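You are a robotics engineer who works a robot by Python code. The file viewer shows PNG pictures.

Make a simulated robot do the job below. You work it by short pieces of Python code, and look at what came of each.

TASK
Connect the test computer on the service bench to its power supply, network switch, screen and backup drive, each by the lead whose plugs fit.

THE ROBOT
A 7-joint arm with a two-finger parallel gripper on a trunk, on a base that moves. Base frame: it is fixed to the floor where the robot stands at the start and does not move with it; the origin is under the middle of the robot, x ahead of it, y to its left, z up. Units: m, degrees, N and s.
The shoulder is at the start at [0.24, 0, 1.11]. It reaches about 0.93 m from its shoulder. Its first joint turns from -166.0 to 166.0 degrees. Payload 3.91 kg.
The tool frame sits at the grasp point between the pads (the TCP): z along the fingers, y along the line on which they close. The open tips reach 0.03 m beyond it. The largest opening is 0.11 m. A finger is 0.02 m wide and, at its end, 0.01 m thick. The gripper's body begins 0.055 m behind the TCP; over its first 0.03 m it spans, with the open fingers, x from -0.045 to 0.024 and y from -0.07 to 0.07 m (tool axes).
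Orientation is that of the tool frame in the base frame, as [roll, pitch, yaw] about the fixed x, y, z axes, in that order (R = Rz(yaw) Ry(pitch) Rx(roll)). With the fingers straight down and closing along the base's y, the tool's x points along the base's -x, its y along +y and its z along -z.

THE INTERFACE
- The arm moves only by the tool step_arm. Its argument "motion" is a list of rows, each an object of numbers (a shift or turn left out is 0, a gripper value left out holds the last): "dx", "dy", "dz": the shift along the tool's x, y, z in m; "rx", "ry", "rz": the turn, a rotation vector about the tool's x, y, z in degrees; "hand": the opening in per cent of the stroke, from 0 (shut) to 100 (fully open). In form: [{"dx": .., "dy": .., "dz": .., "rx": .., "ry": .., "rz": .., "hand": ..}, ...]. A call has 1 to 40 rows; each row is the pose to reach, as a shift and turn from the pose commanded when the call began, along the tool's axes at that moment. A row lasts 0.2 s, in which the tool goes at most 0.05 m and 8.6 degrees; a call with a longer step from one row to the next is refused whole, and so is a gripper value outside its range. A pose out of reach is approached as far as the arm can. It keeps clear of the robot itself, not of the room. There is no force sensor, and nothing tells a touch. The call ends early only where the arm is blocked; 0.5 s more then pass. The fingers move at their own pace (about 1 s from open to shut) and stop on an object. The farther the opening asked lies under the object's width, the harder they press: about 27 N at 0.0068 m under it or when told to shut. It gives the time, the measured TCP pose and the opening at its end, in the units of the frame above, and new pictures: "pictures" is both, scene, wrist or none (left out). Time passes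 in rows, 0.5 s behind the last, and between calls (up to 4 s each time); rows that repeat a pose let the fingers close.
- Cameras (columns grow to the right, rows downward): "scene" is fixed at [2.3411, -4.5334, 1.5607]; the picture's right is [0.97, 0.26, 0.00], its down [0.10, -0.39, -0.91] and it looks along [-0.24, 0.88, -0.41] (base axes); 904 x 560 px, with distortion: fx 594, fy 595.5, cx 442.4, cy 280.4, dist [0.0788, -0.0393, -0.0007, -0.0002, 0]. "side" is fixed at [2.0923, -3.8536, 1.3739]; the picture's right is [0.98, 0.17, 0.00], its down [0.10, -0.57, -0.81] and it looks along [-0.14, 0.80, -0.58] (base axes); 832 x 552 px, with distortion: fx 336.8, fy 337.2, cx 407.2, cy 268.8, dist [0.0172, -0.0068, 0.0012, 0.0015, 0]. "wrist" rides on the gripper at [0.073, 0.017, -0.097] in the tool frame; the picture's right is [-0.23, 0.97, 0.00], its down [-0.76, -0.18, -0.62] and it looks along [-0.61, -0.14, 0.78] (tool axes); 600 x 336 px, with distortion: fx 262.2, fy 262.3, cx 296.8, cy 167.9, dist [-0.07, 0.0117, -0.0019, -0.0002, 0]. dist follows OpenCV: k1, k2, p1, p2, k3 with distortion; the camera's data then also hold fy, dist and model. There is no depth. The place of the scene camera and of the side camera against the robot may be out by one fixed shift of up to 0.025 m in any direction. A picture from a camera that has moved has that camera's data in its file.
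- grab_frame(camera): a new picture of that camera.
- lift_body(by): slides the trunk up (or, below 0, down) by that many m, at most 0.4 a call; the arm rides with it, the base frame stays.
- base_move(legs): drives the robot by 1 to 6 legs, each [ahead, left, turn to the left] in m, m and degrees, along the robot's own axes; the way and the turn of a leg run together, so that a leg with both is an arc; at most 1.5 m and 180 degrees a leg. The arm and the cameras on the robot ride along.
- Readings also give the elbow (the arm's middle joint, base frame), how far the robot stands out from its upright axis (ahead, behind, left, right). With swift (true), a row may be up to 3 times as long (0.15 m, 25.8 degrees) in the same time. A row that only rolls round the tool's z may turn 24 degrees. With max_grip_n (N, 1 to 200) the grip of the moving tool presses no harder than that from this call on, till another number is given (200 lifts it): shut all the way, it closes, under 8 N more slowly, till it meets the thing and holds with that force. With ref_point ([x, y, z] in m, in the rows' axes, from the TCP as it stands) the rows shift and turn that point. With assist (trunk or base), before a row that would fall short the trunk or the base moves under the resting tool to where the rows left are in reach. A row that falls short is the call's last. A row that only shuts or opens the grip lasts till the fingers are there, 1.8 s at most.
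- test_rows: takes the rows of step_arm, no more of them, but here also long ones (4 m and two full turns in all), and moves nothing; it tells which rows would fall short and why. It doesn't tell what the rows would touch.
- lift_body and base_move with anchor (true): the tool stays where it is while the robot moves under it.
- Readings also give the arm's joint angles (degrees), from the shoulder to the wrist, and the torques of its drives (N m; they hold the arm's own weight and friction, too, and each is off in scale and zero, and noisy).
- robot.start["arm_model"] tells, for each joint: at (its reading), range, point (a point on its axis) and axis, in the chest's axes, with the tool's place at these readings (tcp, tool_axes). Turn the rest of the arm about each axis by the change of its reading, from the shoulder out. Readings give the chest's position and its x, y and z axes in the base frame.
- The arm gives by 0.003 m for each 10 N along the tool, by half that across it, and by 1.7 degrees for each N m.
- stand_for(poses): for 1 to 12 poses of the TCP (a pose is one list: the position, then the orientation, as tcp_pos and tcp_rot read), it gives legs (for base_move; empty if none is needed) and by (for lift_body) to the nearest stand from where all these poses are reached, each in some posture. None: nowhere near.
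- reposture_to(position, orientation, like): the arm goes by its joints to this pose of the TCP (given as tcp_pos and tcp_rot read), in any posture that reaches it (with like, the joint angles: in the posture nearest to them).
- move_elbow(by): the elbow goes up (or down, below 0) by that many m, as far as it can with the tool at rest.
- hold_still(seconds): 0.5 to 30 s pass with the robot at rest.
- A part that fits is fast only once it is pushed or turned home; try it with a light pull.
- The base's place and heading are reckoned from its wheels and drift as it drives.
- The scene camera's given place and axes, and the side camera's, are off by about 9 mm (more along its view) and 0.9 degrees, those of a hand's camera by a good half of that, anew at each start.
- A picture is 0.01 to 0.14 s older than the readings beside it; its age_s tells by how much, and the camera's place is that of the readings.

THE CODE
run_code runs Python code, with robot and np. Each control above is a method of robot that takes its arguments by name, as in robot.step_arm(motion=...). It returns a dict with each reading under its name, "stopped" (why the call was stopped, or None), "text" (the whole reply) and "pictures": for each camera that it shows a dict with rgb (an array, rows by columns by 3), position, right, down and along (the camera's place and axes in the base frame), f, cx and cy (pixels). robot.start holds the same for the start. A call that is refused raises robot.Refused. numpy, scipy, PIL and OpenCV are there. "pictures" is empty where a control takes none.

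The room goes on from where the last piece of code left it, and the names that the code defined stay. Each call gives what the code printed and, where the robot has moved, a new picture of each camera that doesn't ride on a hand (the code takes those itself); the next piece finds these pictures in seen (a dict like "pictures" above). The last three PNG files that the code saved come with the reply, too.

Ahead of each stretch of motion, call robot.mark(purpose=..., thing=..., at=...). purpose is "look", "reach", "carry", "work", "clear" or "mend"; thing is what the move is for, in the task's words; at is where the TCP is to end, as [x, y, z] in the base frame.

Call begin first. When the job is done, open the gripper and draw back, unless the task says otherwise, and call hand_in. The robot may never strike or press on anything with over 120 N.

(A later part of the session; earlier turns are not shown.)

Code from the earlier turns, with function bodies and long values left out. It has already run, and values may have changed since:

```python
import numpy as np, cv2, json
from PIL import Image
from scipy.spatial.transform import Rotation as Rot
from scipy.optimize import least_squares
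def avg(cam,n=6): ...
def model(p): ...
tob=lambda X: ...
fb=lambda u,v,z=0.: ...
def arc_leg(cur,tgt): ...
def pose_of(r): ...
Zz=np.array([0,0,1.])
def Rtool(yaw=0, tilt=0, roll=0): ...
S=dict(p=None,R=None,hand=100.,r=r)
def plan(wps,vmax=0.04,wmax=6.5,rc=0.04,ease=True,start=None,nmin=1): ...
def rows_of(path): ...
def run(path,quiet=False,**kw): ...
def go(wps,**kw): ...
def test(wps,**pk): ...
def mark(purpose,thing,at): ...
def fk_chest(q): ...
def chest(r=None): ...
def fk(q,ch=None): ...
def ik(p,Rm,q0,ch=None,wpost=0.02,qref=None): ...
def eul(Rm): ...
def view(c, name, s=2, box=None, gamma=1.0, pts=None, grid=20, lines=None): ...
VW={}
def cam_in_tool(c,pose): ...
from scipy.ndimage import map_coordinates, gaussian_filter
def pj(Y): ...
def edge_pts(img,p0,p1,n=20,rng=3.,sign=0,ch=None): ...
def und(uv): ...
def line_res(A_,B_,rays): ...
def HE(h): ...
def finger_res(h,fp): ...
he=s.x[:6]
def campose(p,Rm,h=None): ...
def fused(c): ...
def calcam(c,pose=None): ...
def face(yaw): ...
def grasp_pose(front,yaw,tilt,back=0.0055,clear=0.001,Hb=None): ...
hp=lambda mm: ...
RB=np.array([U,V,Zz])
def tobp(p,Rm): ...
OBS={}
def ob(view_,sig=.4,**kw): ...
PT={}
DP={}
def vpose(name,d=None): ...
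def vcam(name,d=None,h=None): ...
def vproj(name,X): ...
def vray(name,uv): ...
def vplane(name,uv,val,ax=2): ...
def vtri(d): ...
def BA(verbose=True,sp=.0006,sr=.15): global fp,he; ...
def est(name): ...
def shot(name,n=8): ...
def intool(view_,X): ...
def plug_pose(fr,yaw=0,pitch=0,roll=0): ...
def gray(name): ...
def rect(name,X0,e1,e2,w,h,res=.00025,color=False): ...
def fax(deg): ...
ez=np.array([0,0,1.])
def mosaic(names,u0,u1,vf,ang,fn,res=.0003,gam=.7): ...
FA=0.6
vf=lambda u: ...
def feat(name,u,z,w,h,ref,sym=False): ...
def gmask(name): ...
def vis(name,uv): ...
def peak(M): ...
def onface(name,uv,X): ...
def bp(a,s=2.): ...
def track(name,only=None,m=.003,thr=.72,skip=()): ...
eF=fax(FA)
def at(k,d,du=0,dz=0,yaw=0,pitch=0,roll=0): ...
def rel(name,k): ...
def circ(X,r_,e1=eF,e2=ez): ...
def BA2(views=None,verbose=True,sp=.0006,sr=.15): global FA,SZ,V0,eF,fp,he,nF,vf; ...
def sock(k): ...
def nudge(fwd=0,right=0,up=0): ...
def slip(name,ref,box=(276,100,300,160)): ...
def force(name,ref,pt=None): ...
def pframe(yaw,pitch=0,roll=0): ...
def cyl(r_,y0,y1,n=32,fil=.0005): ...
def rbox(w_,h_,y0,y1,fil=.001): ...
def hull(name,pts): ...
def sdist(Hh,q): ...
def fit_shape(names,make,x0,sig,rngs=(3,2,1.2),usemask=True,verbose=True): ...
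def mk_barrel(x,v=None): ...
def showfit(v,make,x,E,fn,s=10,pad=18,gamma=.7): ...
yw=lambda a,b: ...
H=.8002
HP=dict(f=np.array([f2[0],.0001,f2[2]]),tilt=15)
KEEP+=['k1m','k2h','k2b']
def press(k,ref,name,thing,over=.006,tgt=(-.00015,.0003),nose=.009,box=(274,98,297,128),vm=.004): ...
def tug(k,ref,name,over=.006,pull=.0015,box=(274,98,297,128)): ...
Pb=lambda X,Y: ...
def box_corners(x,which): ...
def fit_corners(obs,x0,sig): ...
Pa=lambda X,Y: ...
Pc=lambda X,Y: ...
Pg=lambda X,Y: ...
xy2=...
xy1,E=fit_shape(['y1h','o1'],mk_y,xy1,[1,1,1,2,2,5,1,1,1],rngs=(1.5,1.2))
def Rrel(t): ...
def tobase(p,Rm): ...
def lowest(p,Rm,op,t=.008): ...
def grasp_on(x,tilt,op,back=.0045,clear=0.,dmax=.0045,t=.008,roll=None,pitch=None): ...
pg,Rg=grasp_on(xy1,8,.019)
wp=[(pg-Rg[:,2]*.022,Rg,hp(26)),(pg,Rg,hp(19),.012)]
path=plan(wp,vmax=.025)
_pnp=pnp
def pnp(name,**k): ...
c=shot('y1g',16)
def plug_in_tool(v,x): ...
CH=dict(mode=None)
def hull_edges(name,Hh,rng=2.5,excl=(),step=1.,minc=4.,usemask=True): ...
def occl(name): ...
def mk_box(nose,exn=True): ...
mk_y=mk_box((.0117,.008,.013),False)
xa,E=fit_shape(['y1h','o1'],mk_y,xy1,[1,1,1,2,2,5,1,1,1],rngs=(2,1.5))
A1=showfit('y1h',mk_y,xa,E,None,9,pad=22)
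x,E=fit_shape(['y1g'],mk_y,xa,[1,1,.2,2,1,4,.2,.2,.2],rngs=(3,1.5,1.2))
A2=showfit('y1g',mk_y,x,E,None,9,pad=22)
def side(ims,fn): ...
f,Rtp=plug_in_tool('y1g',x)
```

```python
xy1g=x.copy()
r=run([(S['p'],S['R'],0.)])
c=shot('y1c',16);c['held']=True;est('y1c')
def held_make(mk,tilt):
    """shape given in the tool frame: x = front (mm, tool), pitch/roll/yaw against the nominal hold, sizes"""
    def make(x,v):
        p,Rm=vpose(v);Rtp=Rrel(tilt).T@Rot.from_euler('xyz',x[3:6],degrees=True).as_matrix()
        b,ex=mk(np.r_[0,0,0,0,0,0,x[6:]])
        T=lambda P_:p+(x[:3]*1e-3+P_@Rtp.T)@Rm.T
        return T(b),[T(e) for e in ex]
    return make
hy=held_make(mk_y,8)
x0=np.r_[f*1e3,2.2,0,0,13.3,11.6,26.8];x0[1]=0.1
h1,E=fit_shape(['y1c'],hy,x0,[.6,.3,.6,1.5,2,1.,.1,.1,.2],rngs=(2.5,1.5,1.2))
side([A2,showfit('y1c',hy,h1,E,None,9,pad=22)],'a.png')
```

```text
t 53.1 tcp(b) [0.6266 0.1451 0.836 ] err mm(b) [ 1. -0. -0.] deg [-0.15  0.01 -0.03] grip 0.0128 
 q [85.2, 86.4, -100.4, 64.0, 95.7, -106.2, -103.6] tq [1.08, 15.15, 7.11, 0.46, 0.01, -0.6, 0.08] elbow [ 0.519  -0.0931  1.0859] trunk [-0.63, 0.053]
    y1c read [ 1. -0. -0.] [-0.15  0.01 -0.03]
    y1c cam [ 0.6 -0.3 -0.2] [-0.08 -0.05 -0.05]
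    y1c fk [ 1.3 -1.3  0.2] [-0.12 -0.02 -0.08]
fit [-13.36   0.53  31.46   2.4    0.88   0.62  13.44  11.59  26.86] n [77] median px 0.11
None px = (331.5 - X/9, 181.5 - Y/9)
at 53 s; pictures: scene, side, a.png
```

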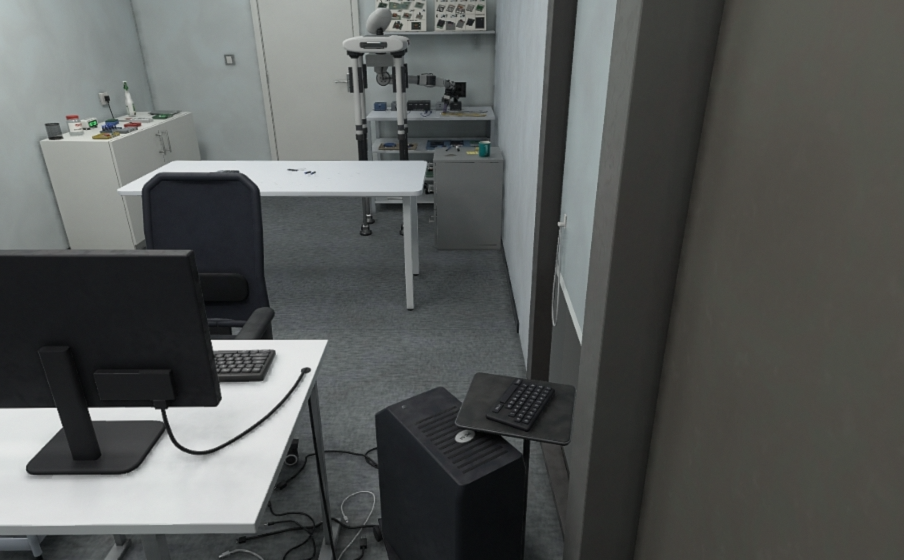

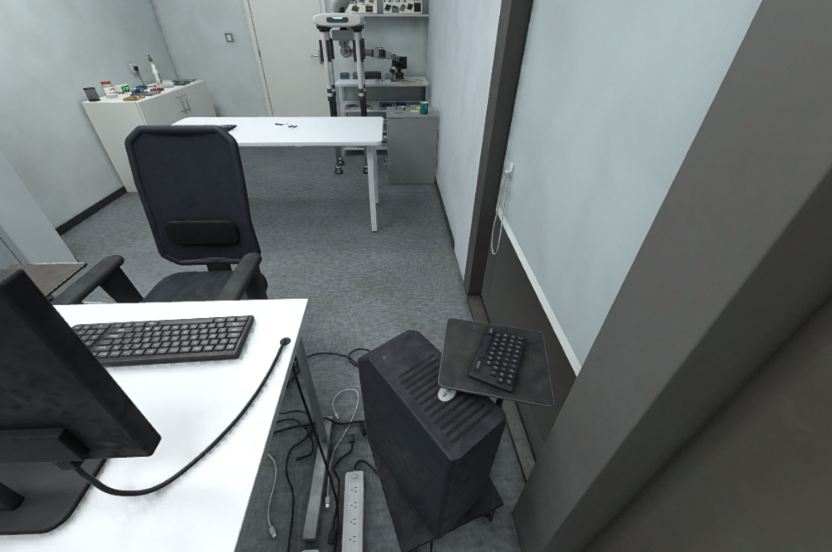

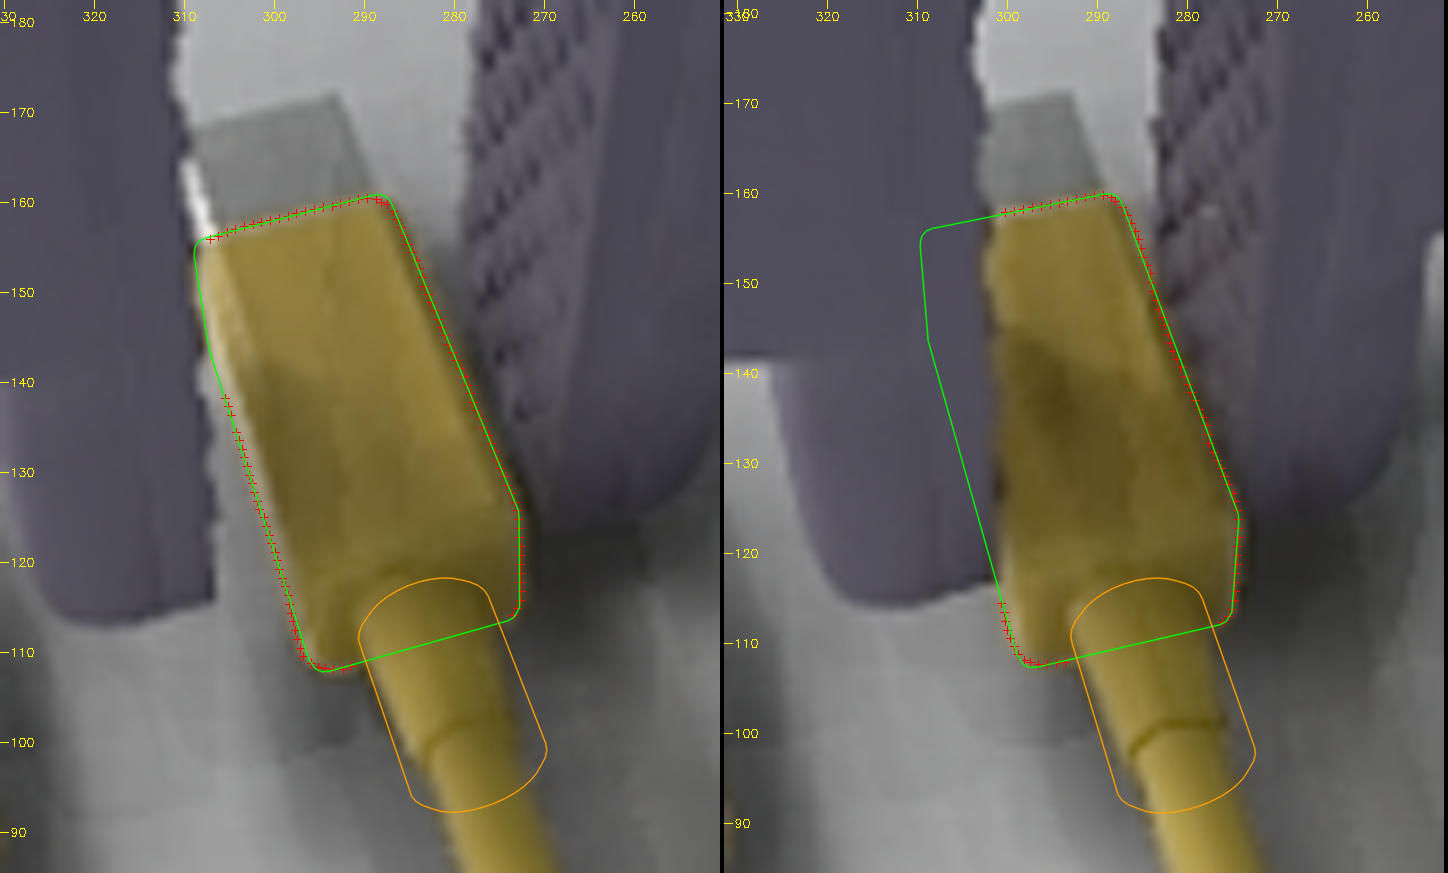

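```python
def parts(pose,dims,fil=.001):
    u,vv,z,yaw,pitch,roll=pose;W_,H_,L,nw,nh,nl=np.array(dims)*1e-3;M=pframe(yaw,pitch,roll);o=np.array([u,vv,z])*1e-3;T=lambda P_:o+P_@M.T
    return T(rbox(W_,H_,-L,0,fil)),T(rbox(nw,nh,-.002,nl,.0005)),T(cyl(.004,-L-.012,-L-.001))
def vh(v,pts,d):
    t,Rc=vcam(v,d);uv=pj((pts-t)@Rc.T);return uv[cv2.convexHull(uv.astype(np.float32),returnPoints=False)[:,0]]
def joint(views,poses,dims,mode,dsig,psig=(1,1,1,2,3,4),free=(),use=None,fil=.001,extra=None,rngs=(2,1.3,1.1),nose=True):
    n=len(poses);x0=np.r_[np.ravel(poses),dims,np.concatenate([DP.get(v,np.zeros(6)) for v in views])]
    sig=np.r_[np.tile(psig,n),dsig,np.concatenate([np.r_[[.0004]*3,[np.radians(.1)]*3] if v in free else [1e-6]*6 for v in views])];z=np.zeros(len(x0))
    un=lambda x:(x[:6*n].reshape(-1,6),x[6*n:6*n+6],x[6*n+6:].reshape(-1,6))
    for rg in rngs:
        ps,dm,D=un(x0+z*sig);EE={}
        for j,v in enumerate(views):
            for i in range(n):
                if use and (v,i) not in use: continue
                hb,hn,hr=[vh(v,p_,D[j]) for p_ in parts(ps[i],dm,fil)]
                CH['mode']=mode;EE[v,i,0]=hull_edges(v,hb,rg,[hr] if mode else [hr,hn],minc=4 if mode else 5)
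                if nose: CH['mode']=None;EE[v,i,1]=hull_edges(v,hn,rg,[hb],minc=9)
        def f(z):
            ps,dm,D=un(x0+z*sig);r=[];pp=[parts(p_,dm,fil) for p_ in ps]
            for (v,i,k),E in EE.items():
                if len(E): r.append(sdist(vh(v,pp[i][k],D[views.index(v)]),E)/.4)
            r=np.concatenate(r);r=np.sign(r)*np.sqrt(np.log1p(r*r))
            return np.r_[r,z,extra(ps,dm,D) if extra else []]
        s=least_squares(f,z,max_nfev=15);z=s.x
    CH['mode']=mode
    ps,dm,D=un(x0+z*sig);sd_=np.sqrt(np.diag(np.linalg.inv(s.jac.T@s.jac)))*sig
    for i in range(n): print('pose',ps[i].round(2),'+-',sd_[6*i:6*i+6].round(2))
    print('dims',dm.round(2),'+-',sd_[6*n:6*n+6].round(2),'views',[(v,(D[j][:3]*1e3).round(1)) for j,v in enumerate(views) if v in free])
    return ps,dm,D,EE
def showj(v,views,res,i=0,s=9,pad=14,fil=.001,gamma=.7):
    ps,dm,D,EE=res;hs=[vh(v,p_,D[views.index(v)]) for p_ in parts(ps[i],dm,fil)][:2];al=np.vstack(hs)
    E=np.vstack([EE.get((v,i,k),np.zeros((0,2))) for k in(0,1)])
    return view(VW[v],None,s,(*(al.min(0)-pad),*(al.max(0)+pad)),gamma=gamma,grid=10,lines=[np.vstack([h_,h_[:1]]) for h_ in hs],pts=E if len(E) else None)
VS=['o1','y1h','y1g']
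res=joint(VS,[xy1g[:6]-[.4,.4,.2,0,1,0],xy2[:6]],[13.3,11.6,26.8,11.5,7.5,12.5],'y',[.5,.5,.7,1,1,1.5],free=('y1h','y1g'))
side([showj(v,VS,res) for v in VS],'a.png');side([showj(v,VS,res,1) for v in VS],'b.png')
DP['y1g']=res[2][2];f,Rtp=plug_in_tool('y1g',res[0][0]);print(f*1e3,Rot.from_matrix(Rrel(8)@Rtp).as_euler('xyz',degrees=True))
print([ (parts(p_,res[1])[0][:,2].min()*1e3).round(1) for p_ in res[0]])
```

```text
pose [605.25 133.85 810.06  87.94   5.87  23.34] +- [0.2  0.1  0.22 0.21 0.35 0.45]
pose [601.44  94.37 810.03  90.89   5.74  19.56] +- [0.19 0.08 0.23 0.14 0.31 0.38]
dims [13.29 11.55 26.96 12.04  8.26 11.21] +- [0.05 0.11 0.1  0.11 0.23 0.14] views [('y1h', array([-0.1, -0.3, -0.3])), ('y1g', array([-0.4, -0.4, -0.2]))]
None px = (127.5 - X/9, 88.5 - Y/9)
None px = (324.5 - X/9, 146.5 - Y/9)
None px = (325.5 - X/9, 185.5 - Y/9)
None px = (107.5 - X/9, 58.5 - Y/9)
None px = (375.5 - X/9, 135.5 - Y/9)
None px = (378.5 - X/9, 156.5 - Y/9)
[-13.8088  -0.2921  31.8704] [ 1.7906 -1.7044  1.2999]
[np.float64(800.0), np.float64(800.2)]
at 53 s; pictures: a.png, b.png
```

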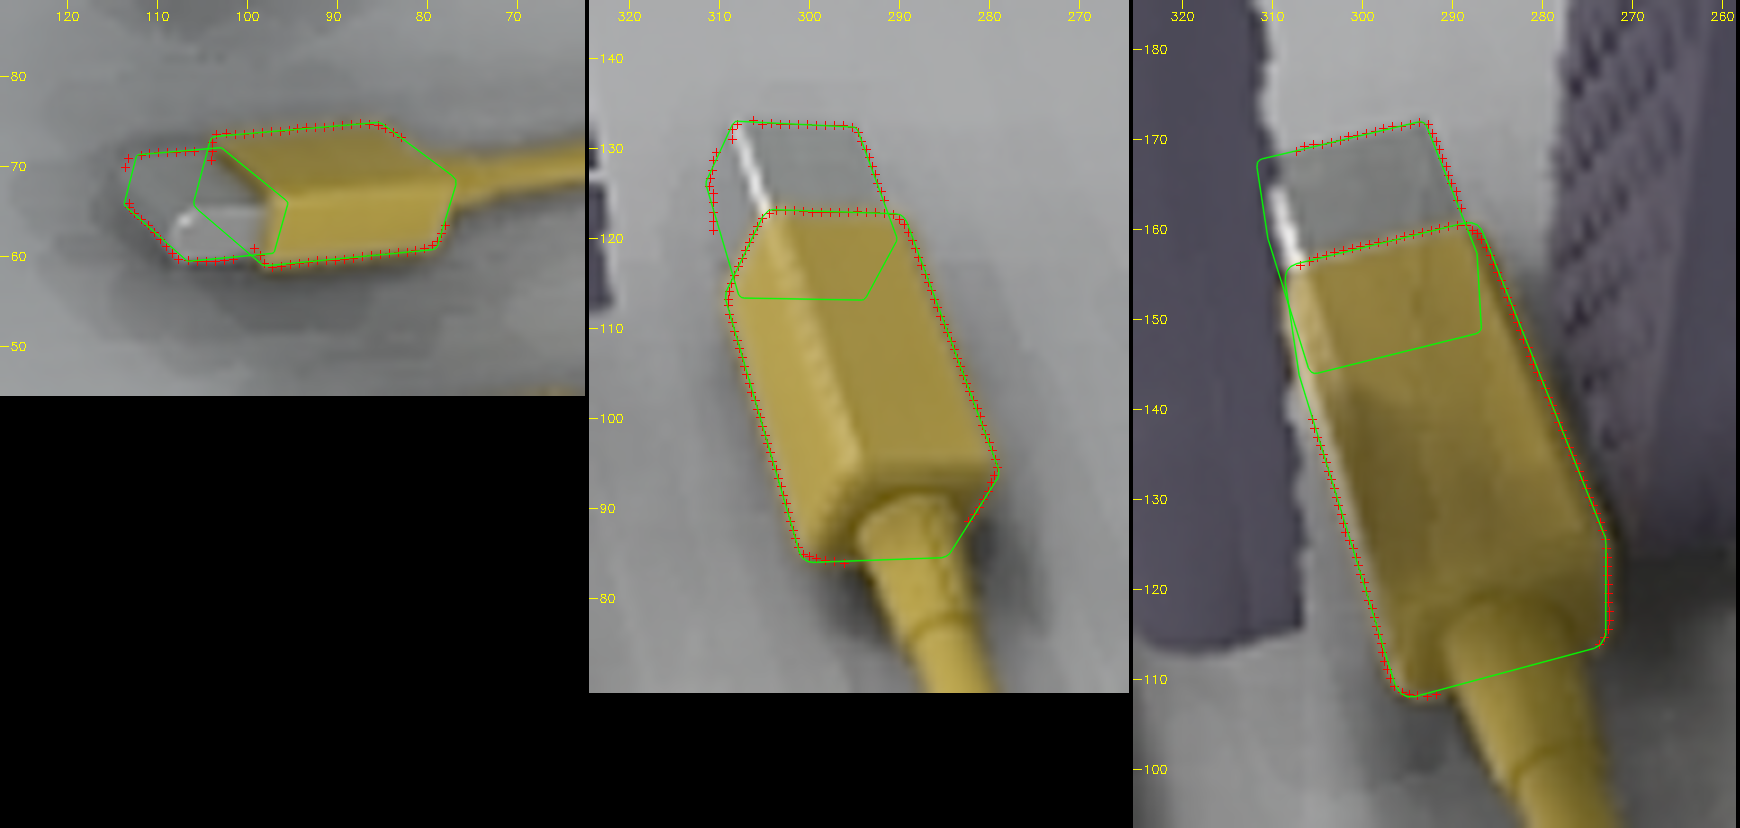

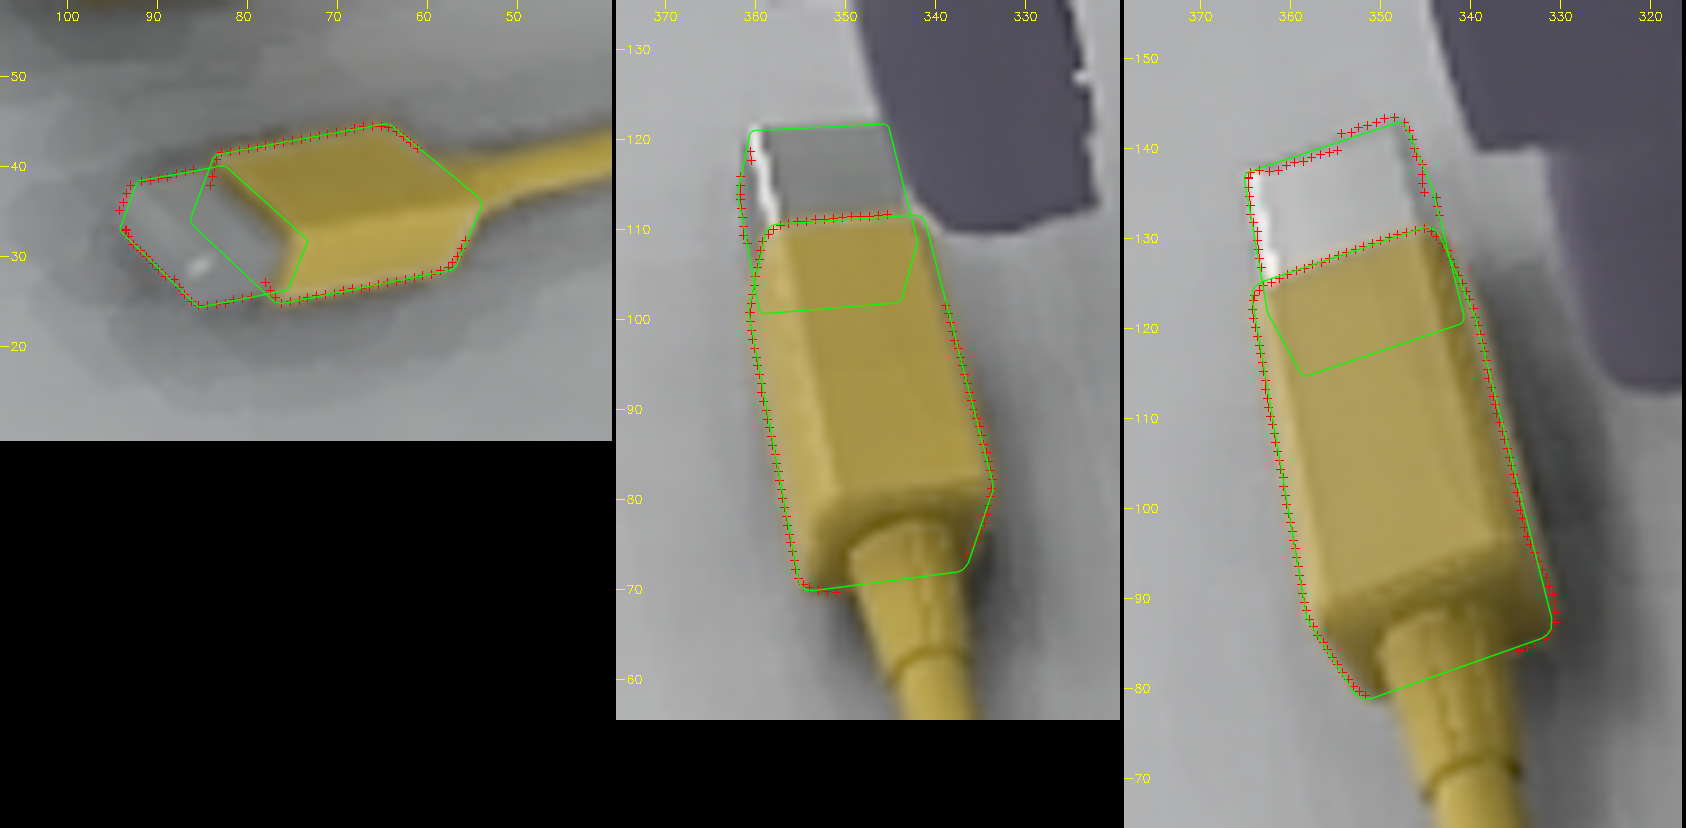

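```python
DY=res[1].copy();y2pose=res[0][1].copy()
def held_parts(v,h,dims,tilt,fil=.001):
    p,Rm=vpose(v);Rtp=Rrel(tilt).T@Rot.from_euler('xyz',h[3:6],degrees=True).as_matrix()
    return [p+(h[:3]*1e-3+P_@Rtp.T)@Rm.T for P_ in parts(np.zeros(6),dims,fil)]
def heldfit(v,h0,dims,mode,tilt,sig=(.4,.25,.4,1.,1.,.6),rngs=(2,1.3,1.1),fil=.001,nose=True,s_=9,gamma=.7):
    VW[v]['held']=True;h0=np.array(h0,float);sig=np.array(sig);z=np.zeros(6)
    for rg in rngs:
        hb,hn,hr=[hull(v,p_) for p_ in held_parts(v,h0+z*sig,dims,tilt,fil)]
        CH['mode']=mode;Eb=hull_edges(v,hb,rg,[hr] if mode else [hr,hn]);CH['mode']=None;En=hull_edges(v,hn,rg,[hb],minc=7) if nose else np.zeros((0,2))
        def f(z):
            pp=held_parts(v,h0+z*sig,dims,tilt,fil);r=np.concatenate([sdist(hull(v,pp[k]),E) for k,E in enumerate((Eb,En)) if len(E)])/.45
            return np.r_[np.sign(r)*np.sqrt(np.log1p(r*r)),z]
        z=least_squares(f,z,max_nfev=15).x
    h=h0+z*sig;print('held',h.round(2),'n',len(Eb),len(En))
    hs=[hull(v,p_) for p_ in held_parts(v,h,dims,tilt,fil)][:2];al=np.vstack(hs)
    im=view(VW[v],None,s_,(*(al.min(0)-18),*(al.max(0)+22)),gamma=gamma,grid=10,lines=[np.vstack([h_,h_[:1]]) for h_ in hs],pts=np.vstack([Eb,En]))
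    return h,im
def sethold(h,tilt):
    HP.clear();HP.update(f=h[:3]*1e-3,tilt=tilt-h[3],h=h.copy(),t0=tilt)
hy1,im=heldfit('y1c',[f[0]*1e3,.2,f[2]*1e3-.2,1.8,0,0],DY,'y',8)
sethold(hy1,8)
# sign check: plug axis must be level at the socket
Rtp=Rrel(8).T@Rot.from_euler('xyz',hy1[3:],degrees=True).as_matrix();print('axis at socket',RB@at('lan',0)[1]@Rtp[:,1])
```

```text
held [-13.46   0.26  31.63   2.12   0.73   0.03] n 76 18
None px = (333.5 - X/9, 192.5 - Y/9)
axis at socket [-0.0105  0.9999 -0.    ]
at 53 s; pictures: none, as the robot has not moved
```

```python
wp=[(S['p']+Zz*.03-S['R'][:,2]*.01,S['R'],0,.02),plug_pose((.53,.135,.91),80),plug_pose((.40,.17,.92),35),plug_pose((.369,.26,.87),3),at('lan',.045,dz=.004),(*at('lan',.0175,du=0,dz=.0002),0,.015)]
test(wp,vmax=.03)
mark('carry','yellow network lead, first plug, to the computer LAN socket',at('lan',0)[0])
r=go(wp,vmax=.03)
c=shot('y1b',12);pnp('y1b');rel('y1b','lan')
h,im=heldfit('y1b',hy1,DY,'y',8);side([im],'a.png')
view(c,'c.png',2.5,gamma=.7);
```

```text
23 rows
every row is in reach
t 58.0 tcp(b) [0.3697 0.3104 0.8642] err mm(b) [-0.2 -1.4 -1.5] deg [0.22 0.3  0.07] grip 0.0128 
 q [76.8, 92.8, -98.6, 103.5, 88.2, -75.5, 27.6] tq [0.58, 12.28, 9.6, 0.03, -0.02, -0.04, 0.07] elbow [ 0.5035 -0.0427  1.1278] trunk [-0.63, 0.053]
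y1b 8 ['ps_t1', 'ps_t2', 'pc_Susb', 'pc_labdc1', 'pc_labusb', 'bk_lab', 'bk_t0', 'bk_t1'] 
  rms px 0.07 d [ 1.6 -0.2 -0.2] [ 0.05  0.12 -0.09]
plug vs lan right 1.27 short 19.08 up -0.91 +- [0.1  0.08 0.09] | cmd -0.00 17.50 0.20 | pitch,roll,yaw [ 0.2   0.29 -0.1 ]
held [-13.45   0.26  31.79   2.06   0.33   0.23] n 76 14
None px = (333.5 - X/9, 192.5 - Y/9)
c.png px = (599.5 - X/2.5, 335.5 - Y/2.5)
at 58 s; pictures: scene, side, a.png, c.png
```

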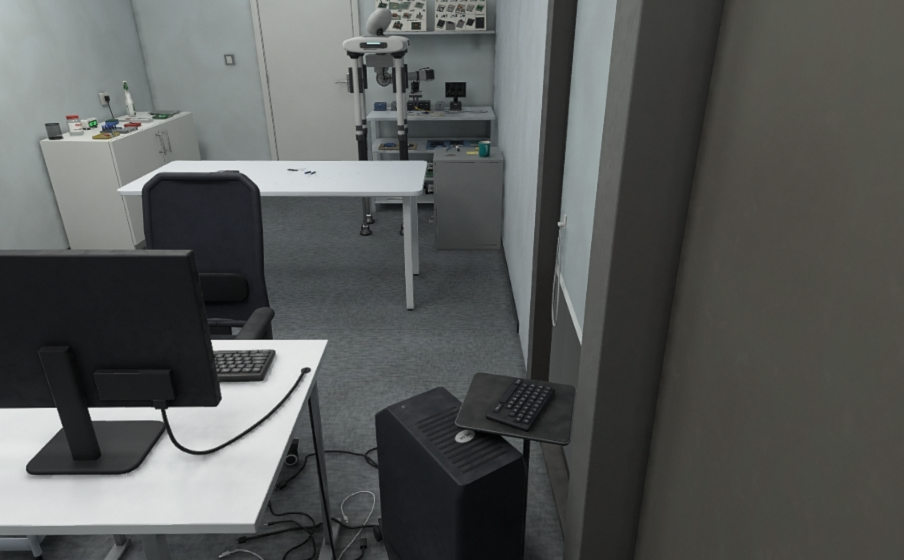

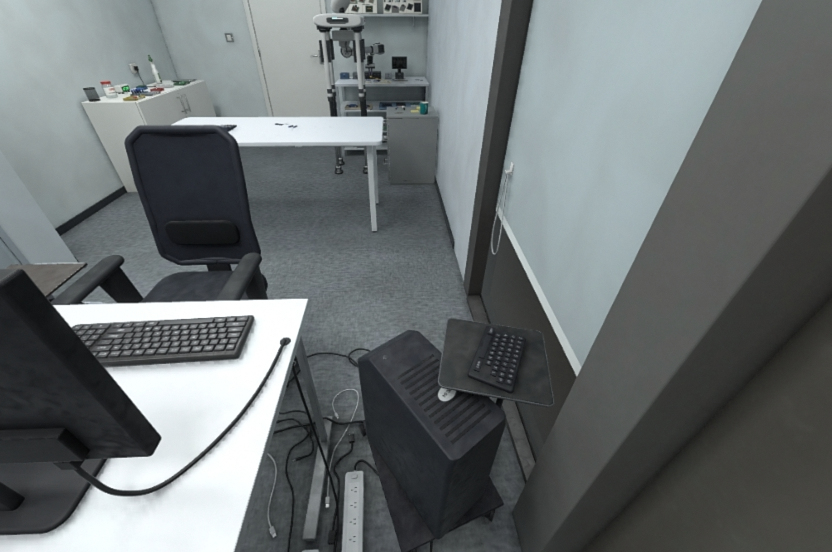

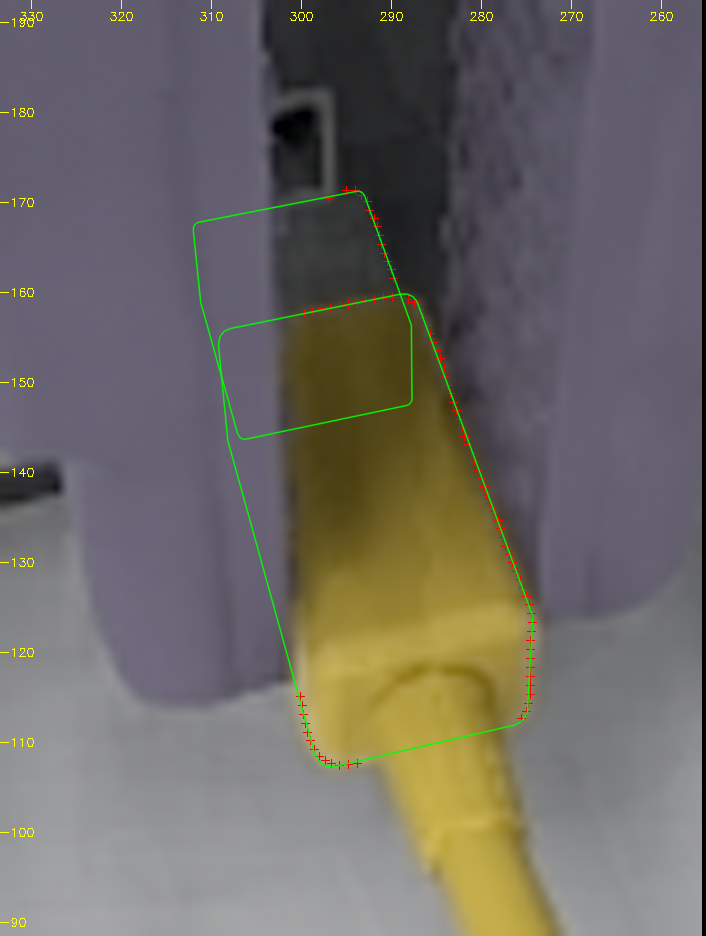

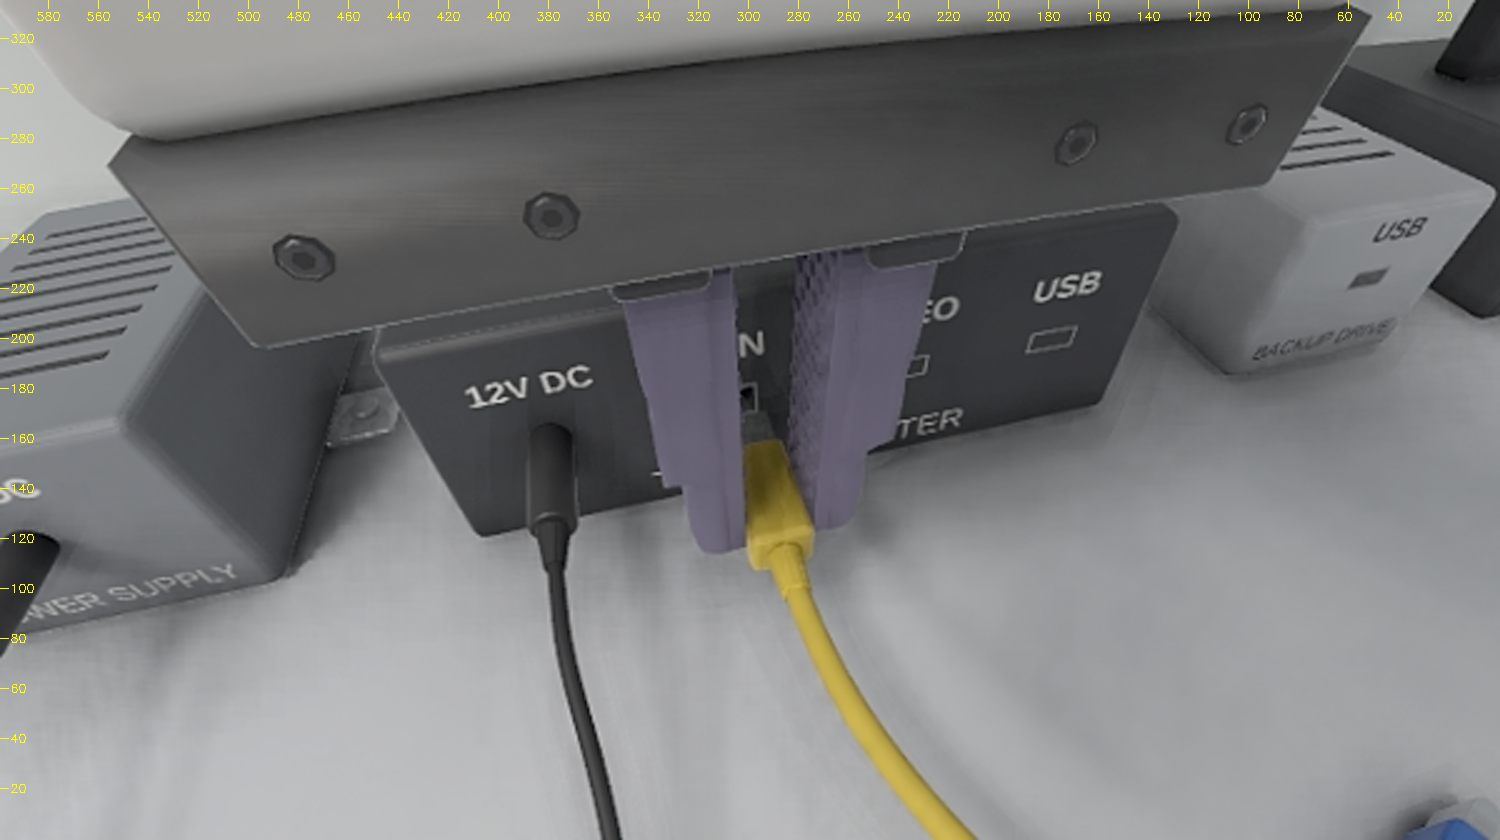

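```python
def feat2(name,u,z,w_,h_,ref,sym=False): feat(name,u,z,w_,h_,ref,sym)
X=onface('y1b',(599.5-1368/2.5,335.5-278/2.5),PT['bk_lab']);print(X);PT['bk_S']=X
feat('pc_labdc0',315,853,16,11,'y1b')
for v in('y1b','y1h','k1a','k2b','k1m','k1b'): print(v,[k for k in track(v) if k[:2]=='bk' or k=='pc_labdc0'])
for k in('ps_t0','ps_t1','ps_S'): OBS[k].pop('y1b',None)
VW['y1b']['skip']=('ps_t0','ps_t1','ps_S','pc_Sdc')
KEEP+=['y1h','y1b']
BA2();pnp('y1b');sethold((hy1+h)/2,8);e=rel('y1b','lan')
def rim(k,w_,h_): return np.array([sock(k)+eF*a*w_/2+ez*b*h_/2 for a,b in((-1,-1),(1,-1),(1,1),(-1,1),(-1,-1))])
view(VW['y1b'],'a.png',9,(160,150,320,215),gamma=.5,grid=10,lines=[vproj('y1b',rim('lan',.0135,.0098)),vproj('y1b',rim('vid',.016,.0065)),vproj('y1b',rim('usb',.014,.0065))])
mosaic(['k1m','k1k','y1b'],.34,.50,vf(.42),FA,'b.png',.000125,.5)
```

```text
[0.5772 0.3482 0.8356]
y1b ['bk_S', 'bk_lab', 'bk_t0', 'bk_t1', 'pc_labdc0']
y1h ['bk_S', 'bk_lab', 'bk_t0', 'bk_t1']
k1a ['bk_S', 'bk_lab', 'bk_t0', 'bk_t1']
k2b ['pc_labdc0']
k1m ['bk_t0']
k1b ['bk_t0']
he mm [1.4  2.16 0.52] deg [-0.61 -0.02  0.61] fp [ 9.58 30.25  0.92] V0 342.5 FA 0.68 SZ 835.37 off [ 0.04 -0.09 -0.04  0.09  0.  ] cost 26.3
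  o1 21 rms 0.19 worst sw_vBL 0.52 d mm [-0.2  0.3 -0.1] deg [ 0.    0.05 -0.05]
  k1h 16 rms 0.13 worst sw_vFR 0.30 d mm [ 0.3 -0.4 -0.2] deg [-0.05 -0.05  0.1 ]
  k1g 12 rms 0.10 worst sw_vBL 0.19 d mm [-0.   0.1 -0.1] deg [ 0.03 -0.01  0.01]
  k1a 31 rms 0.23 worst sw_vFR 1.10 d mm [-0.  -0.1 -0.1] deg [ 0.02  0.05 -0.03]
  k1b 14 rms 0.04 worst pc_t3 0.07 d mm [ 0.1 -0.1 -0.2] deg [-0.03 -0.08 -0.04]
  k1m 15 rms 0.05 worst ps_S 0.11 d mm [-0.5  0.3  0.5] deg [-0.03 -0.05 -0.02]
  k2h 6 rms 0.02 worst sw_t3 0.04 d mm [-0.1 -0.3  0.1] deg [-0.01  0.01  0.04]
  k2b 15 rms 0.03 worst pc_Slan 0.06 d mm [-0.3  0.3  0.2] deg [ 0.02 -0.05  0.03]
  y1h 4 rms 0.05 worst bk_t0 0.08 d mm [-0.1 -0.1 -0. ] deg [-0.02  0.    0.04]
  y1b 9 rms 0.05 worst bk_t0 0.09 d mm [ 1.3 -0.  -0.1] deg [ 0.06  0.08 -0.07]
{'sw_S': [57.0, 342.4, 835.4], 'ps_S': [196.9, 343.8, 835.4], 'pc_Sdc': [323.1, 345.6, 835.4], 'pc_Slan': [369.0, 346.1, 835.4], 'pc_Svid': [415.0, 346.6, 835.4], 'pc_Susb': [461.0, 347.1, 835.3], 'bk_S': [577.1, 348.6, 835.3]}
y1b 9 ['ps_t2', 'pc_Susb', 'pc_labdc1', 'pc_labusb', 'bk_S', 'bk_lab', 'bk_t0', 'bk_t1', 'pc_labdc0'] 
  rms px 0.05 d [ 1.3 -0.  -0.1] [ 0.05  0.08 -0.08]
plug vs lan right 1.24 short 19.10 up -0.84 +- [0.08 0.08 0.08] | cmd 0.24 17.67 0.18 | pitch,roll,yaw [ 0.17  0.25 -0.16]
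a.png px = (319.5 - X/9, 214.5 - Y/9)
at 58 s; pictures: a.png, b.png
```

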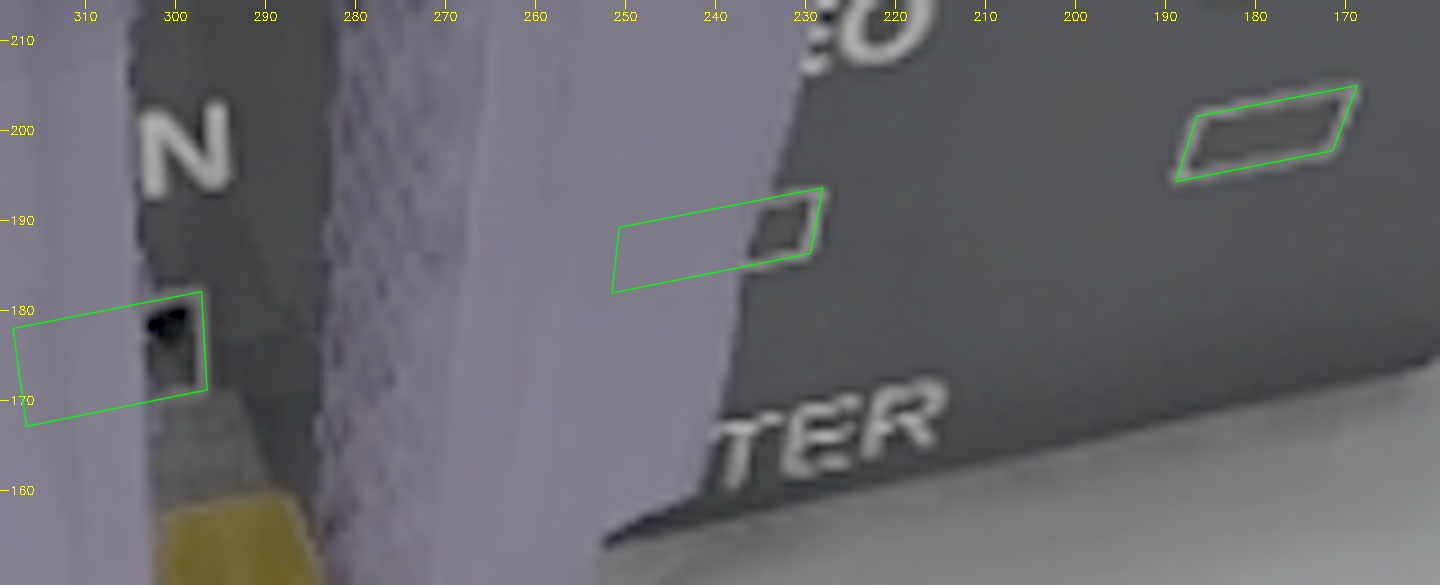

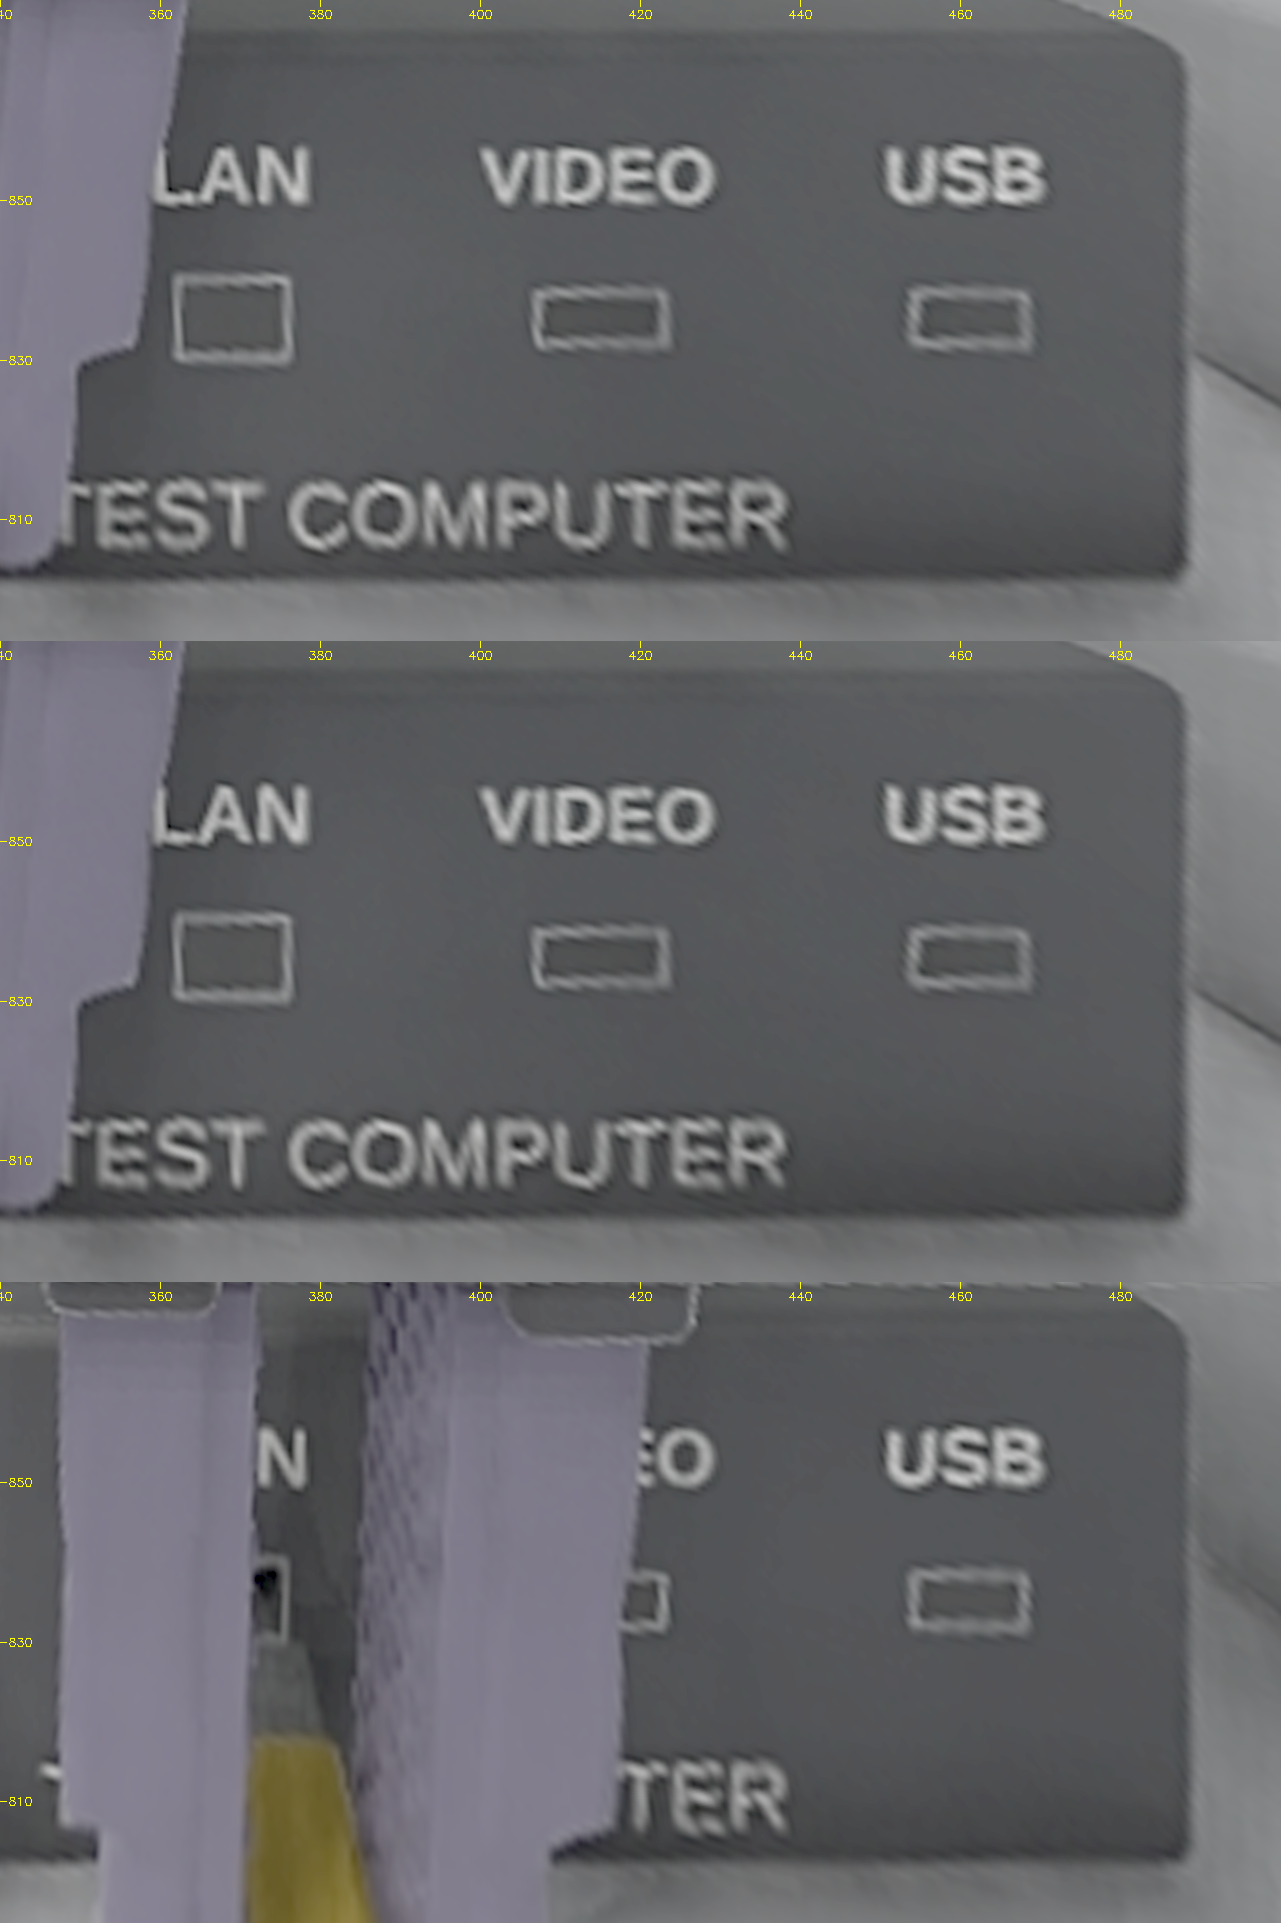

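```python
mark('work','yellow network lead, first plug, into the computer LAN socket',at('lan',0)[0])
r=go([nudge(e[1]-.0132,-e[0],.0001-e[2])],vmax=.005,quiet=True)
c=shot('y1n',12);pnp('y1n',verbose=False);e=rel('y1n','lan');force('y1n','y1b')
view(c,'a.png',14,(275,145,320,190),gamma=.5,grid=10);
```

```text
plug vs lan right -0.14 short 12.50 up 0.89 +- [0.08 0.07 0.07] | cmd -1.00 11.77 1.13 | pitch,roll,yaw [ 0.16  0.25 -0.15]
push N: right -0.5 fwd -0.1 up -0.8 resid [-0.88  0.59 -0.17 -0.07 -0.02 -0.03 -0.01]
a.png px = (319.5 - X/14, 189.5 - Y/14)
at 60 s; pictures: scene, side, a.png
```

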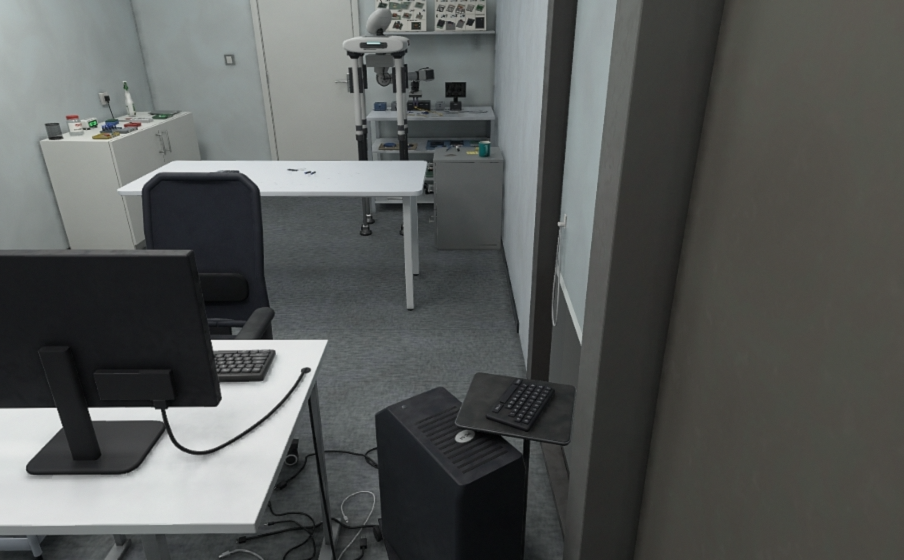

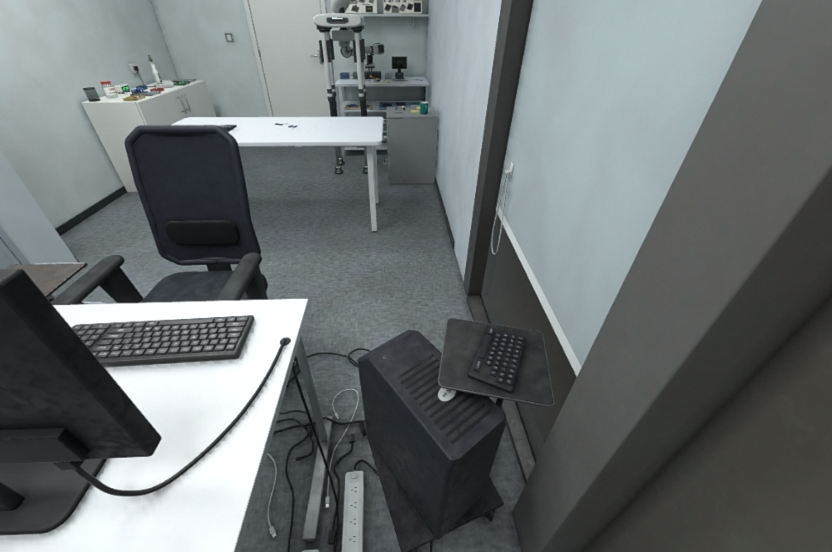

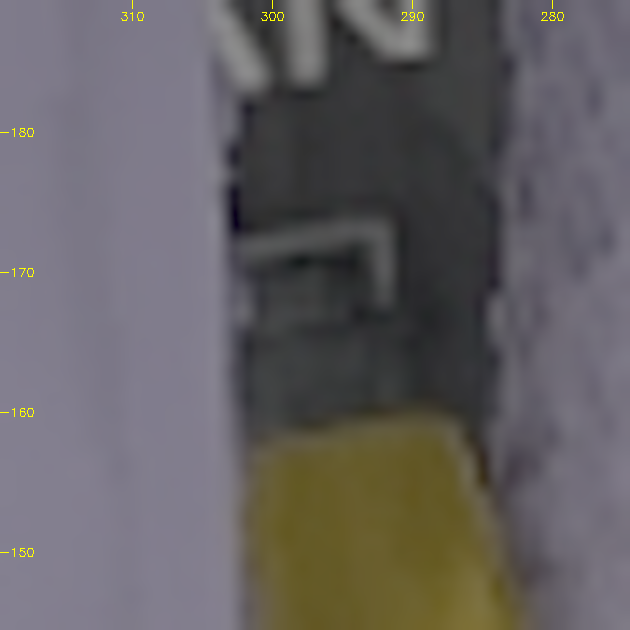

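```python
r=go([(*nudge(.0005,.0001,-.0008),None,.002),nudge(.010,.0001,-.0008)],vmax=.0035,quiet=True)
c=shot('y1i',8);pnp('y1i',sp=.0015,sr=.3,verbose=False);e=rel('y1i','lan');force('y1i','y1b');slip('y1i','y1n',(272,98,300,130))
```

```text
plug vs lan right -0.41 short 5.34 up 1.22 +- [0.07 0.06 0.06] | cmd -0.90 1.77 0.33 | pitch,roll,yaw [-0.45  0.03 -0.15]
push N: right -2.5 fwd 11.6 up -3.6 resid [-0.46  1.59 -0.59 -0.08  0.04  0.03  0.06]
plug shift in picture px [-0.01  0.01  0.99]
at 61 s; pictures: scene, side
```

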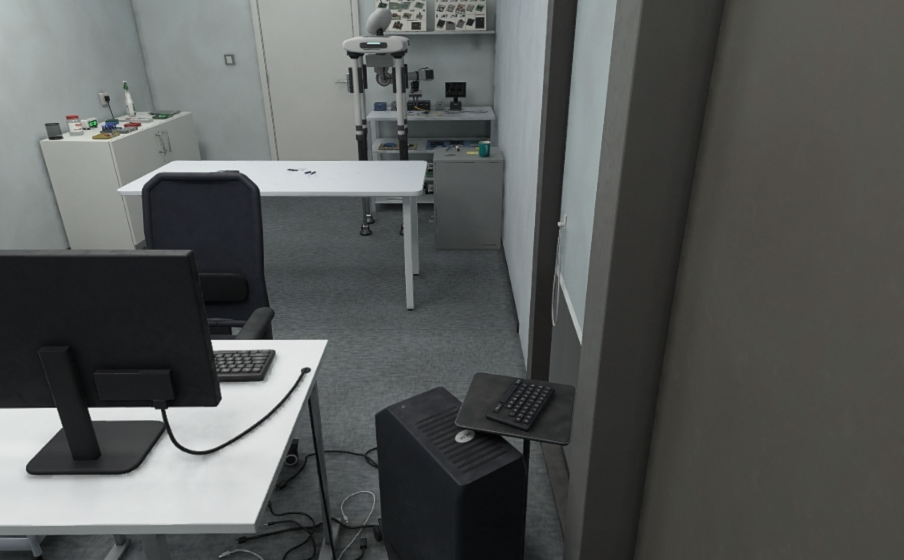

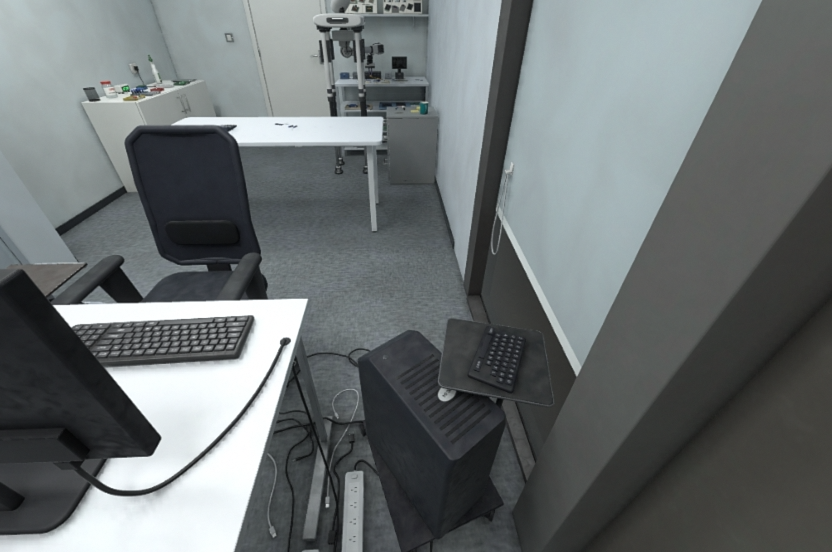

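```python
r=go([(*nudge(.002,.0002,.0008),None,.003),nudge(.0095,.0002,.0008)],vmax=.0035,quiet=True)
c=shot('y1j',8);pnp('y1j',sp=.0015,sr=.3,verbose=False);e=rel('y1j','lan');force('y1j','y1b');slip('y1j','y1n',(272,98,300,130))
h,im=heldfit('y1j',HP['h'],DY,'y',8,nose=False);side([im],'a.png')
```

```text
plug vs lan right -0.27 short 0.68 up 1.20 +- [0.06 0.07 0.07] | cmd -0.70 -7.73 1.13 | pitch,roll,yaw [-1.2  -0.01 -0.14]
push N: right -4.2 fwd 25.0 up -6.9 resid [-0.47  1.86 -0.71 -0.11  0.05  0.03  0.03]
plug shift in picture px [0.01 0.   0.99]
held [-13.42   0.24  31.88   2.16   0.19   0.16] n 76 0
None px = (333.5 - X/9, 192.5 - Y/9)
at 62 s; pictures: scene, side, a.png
```

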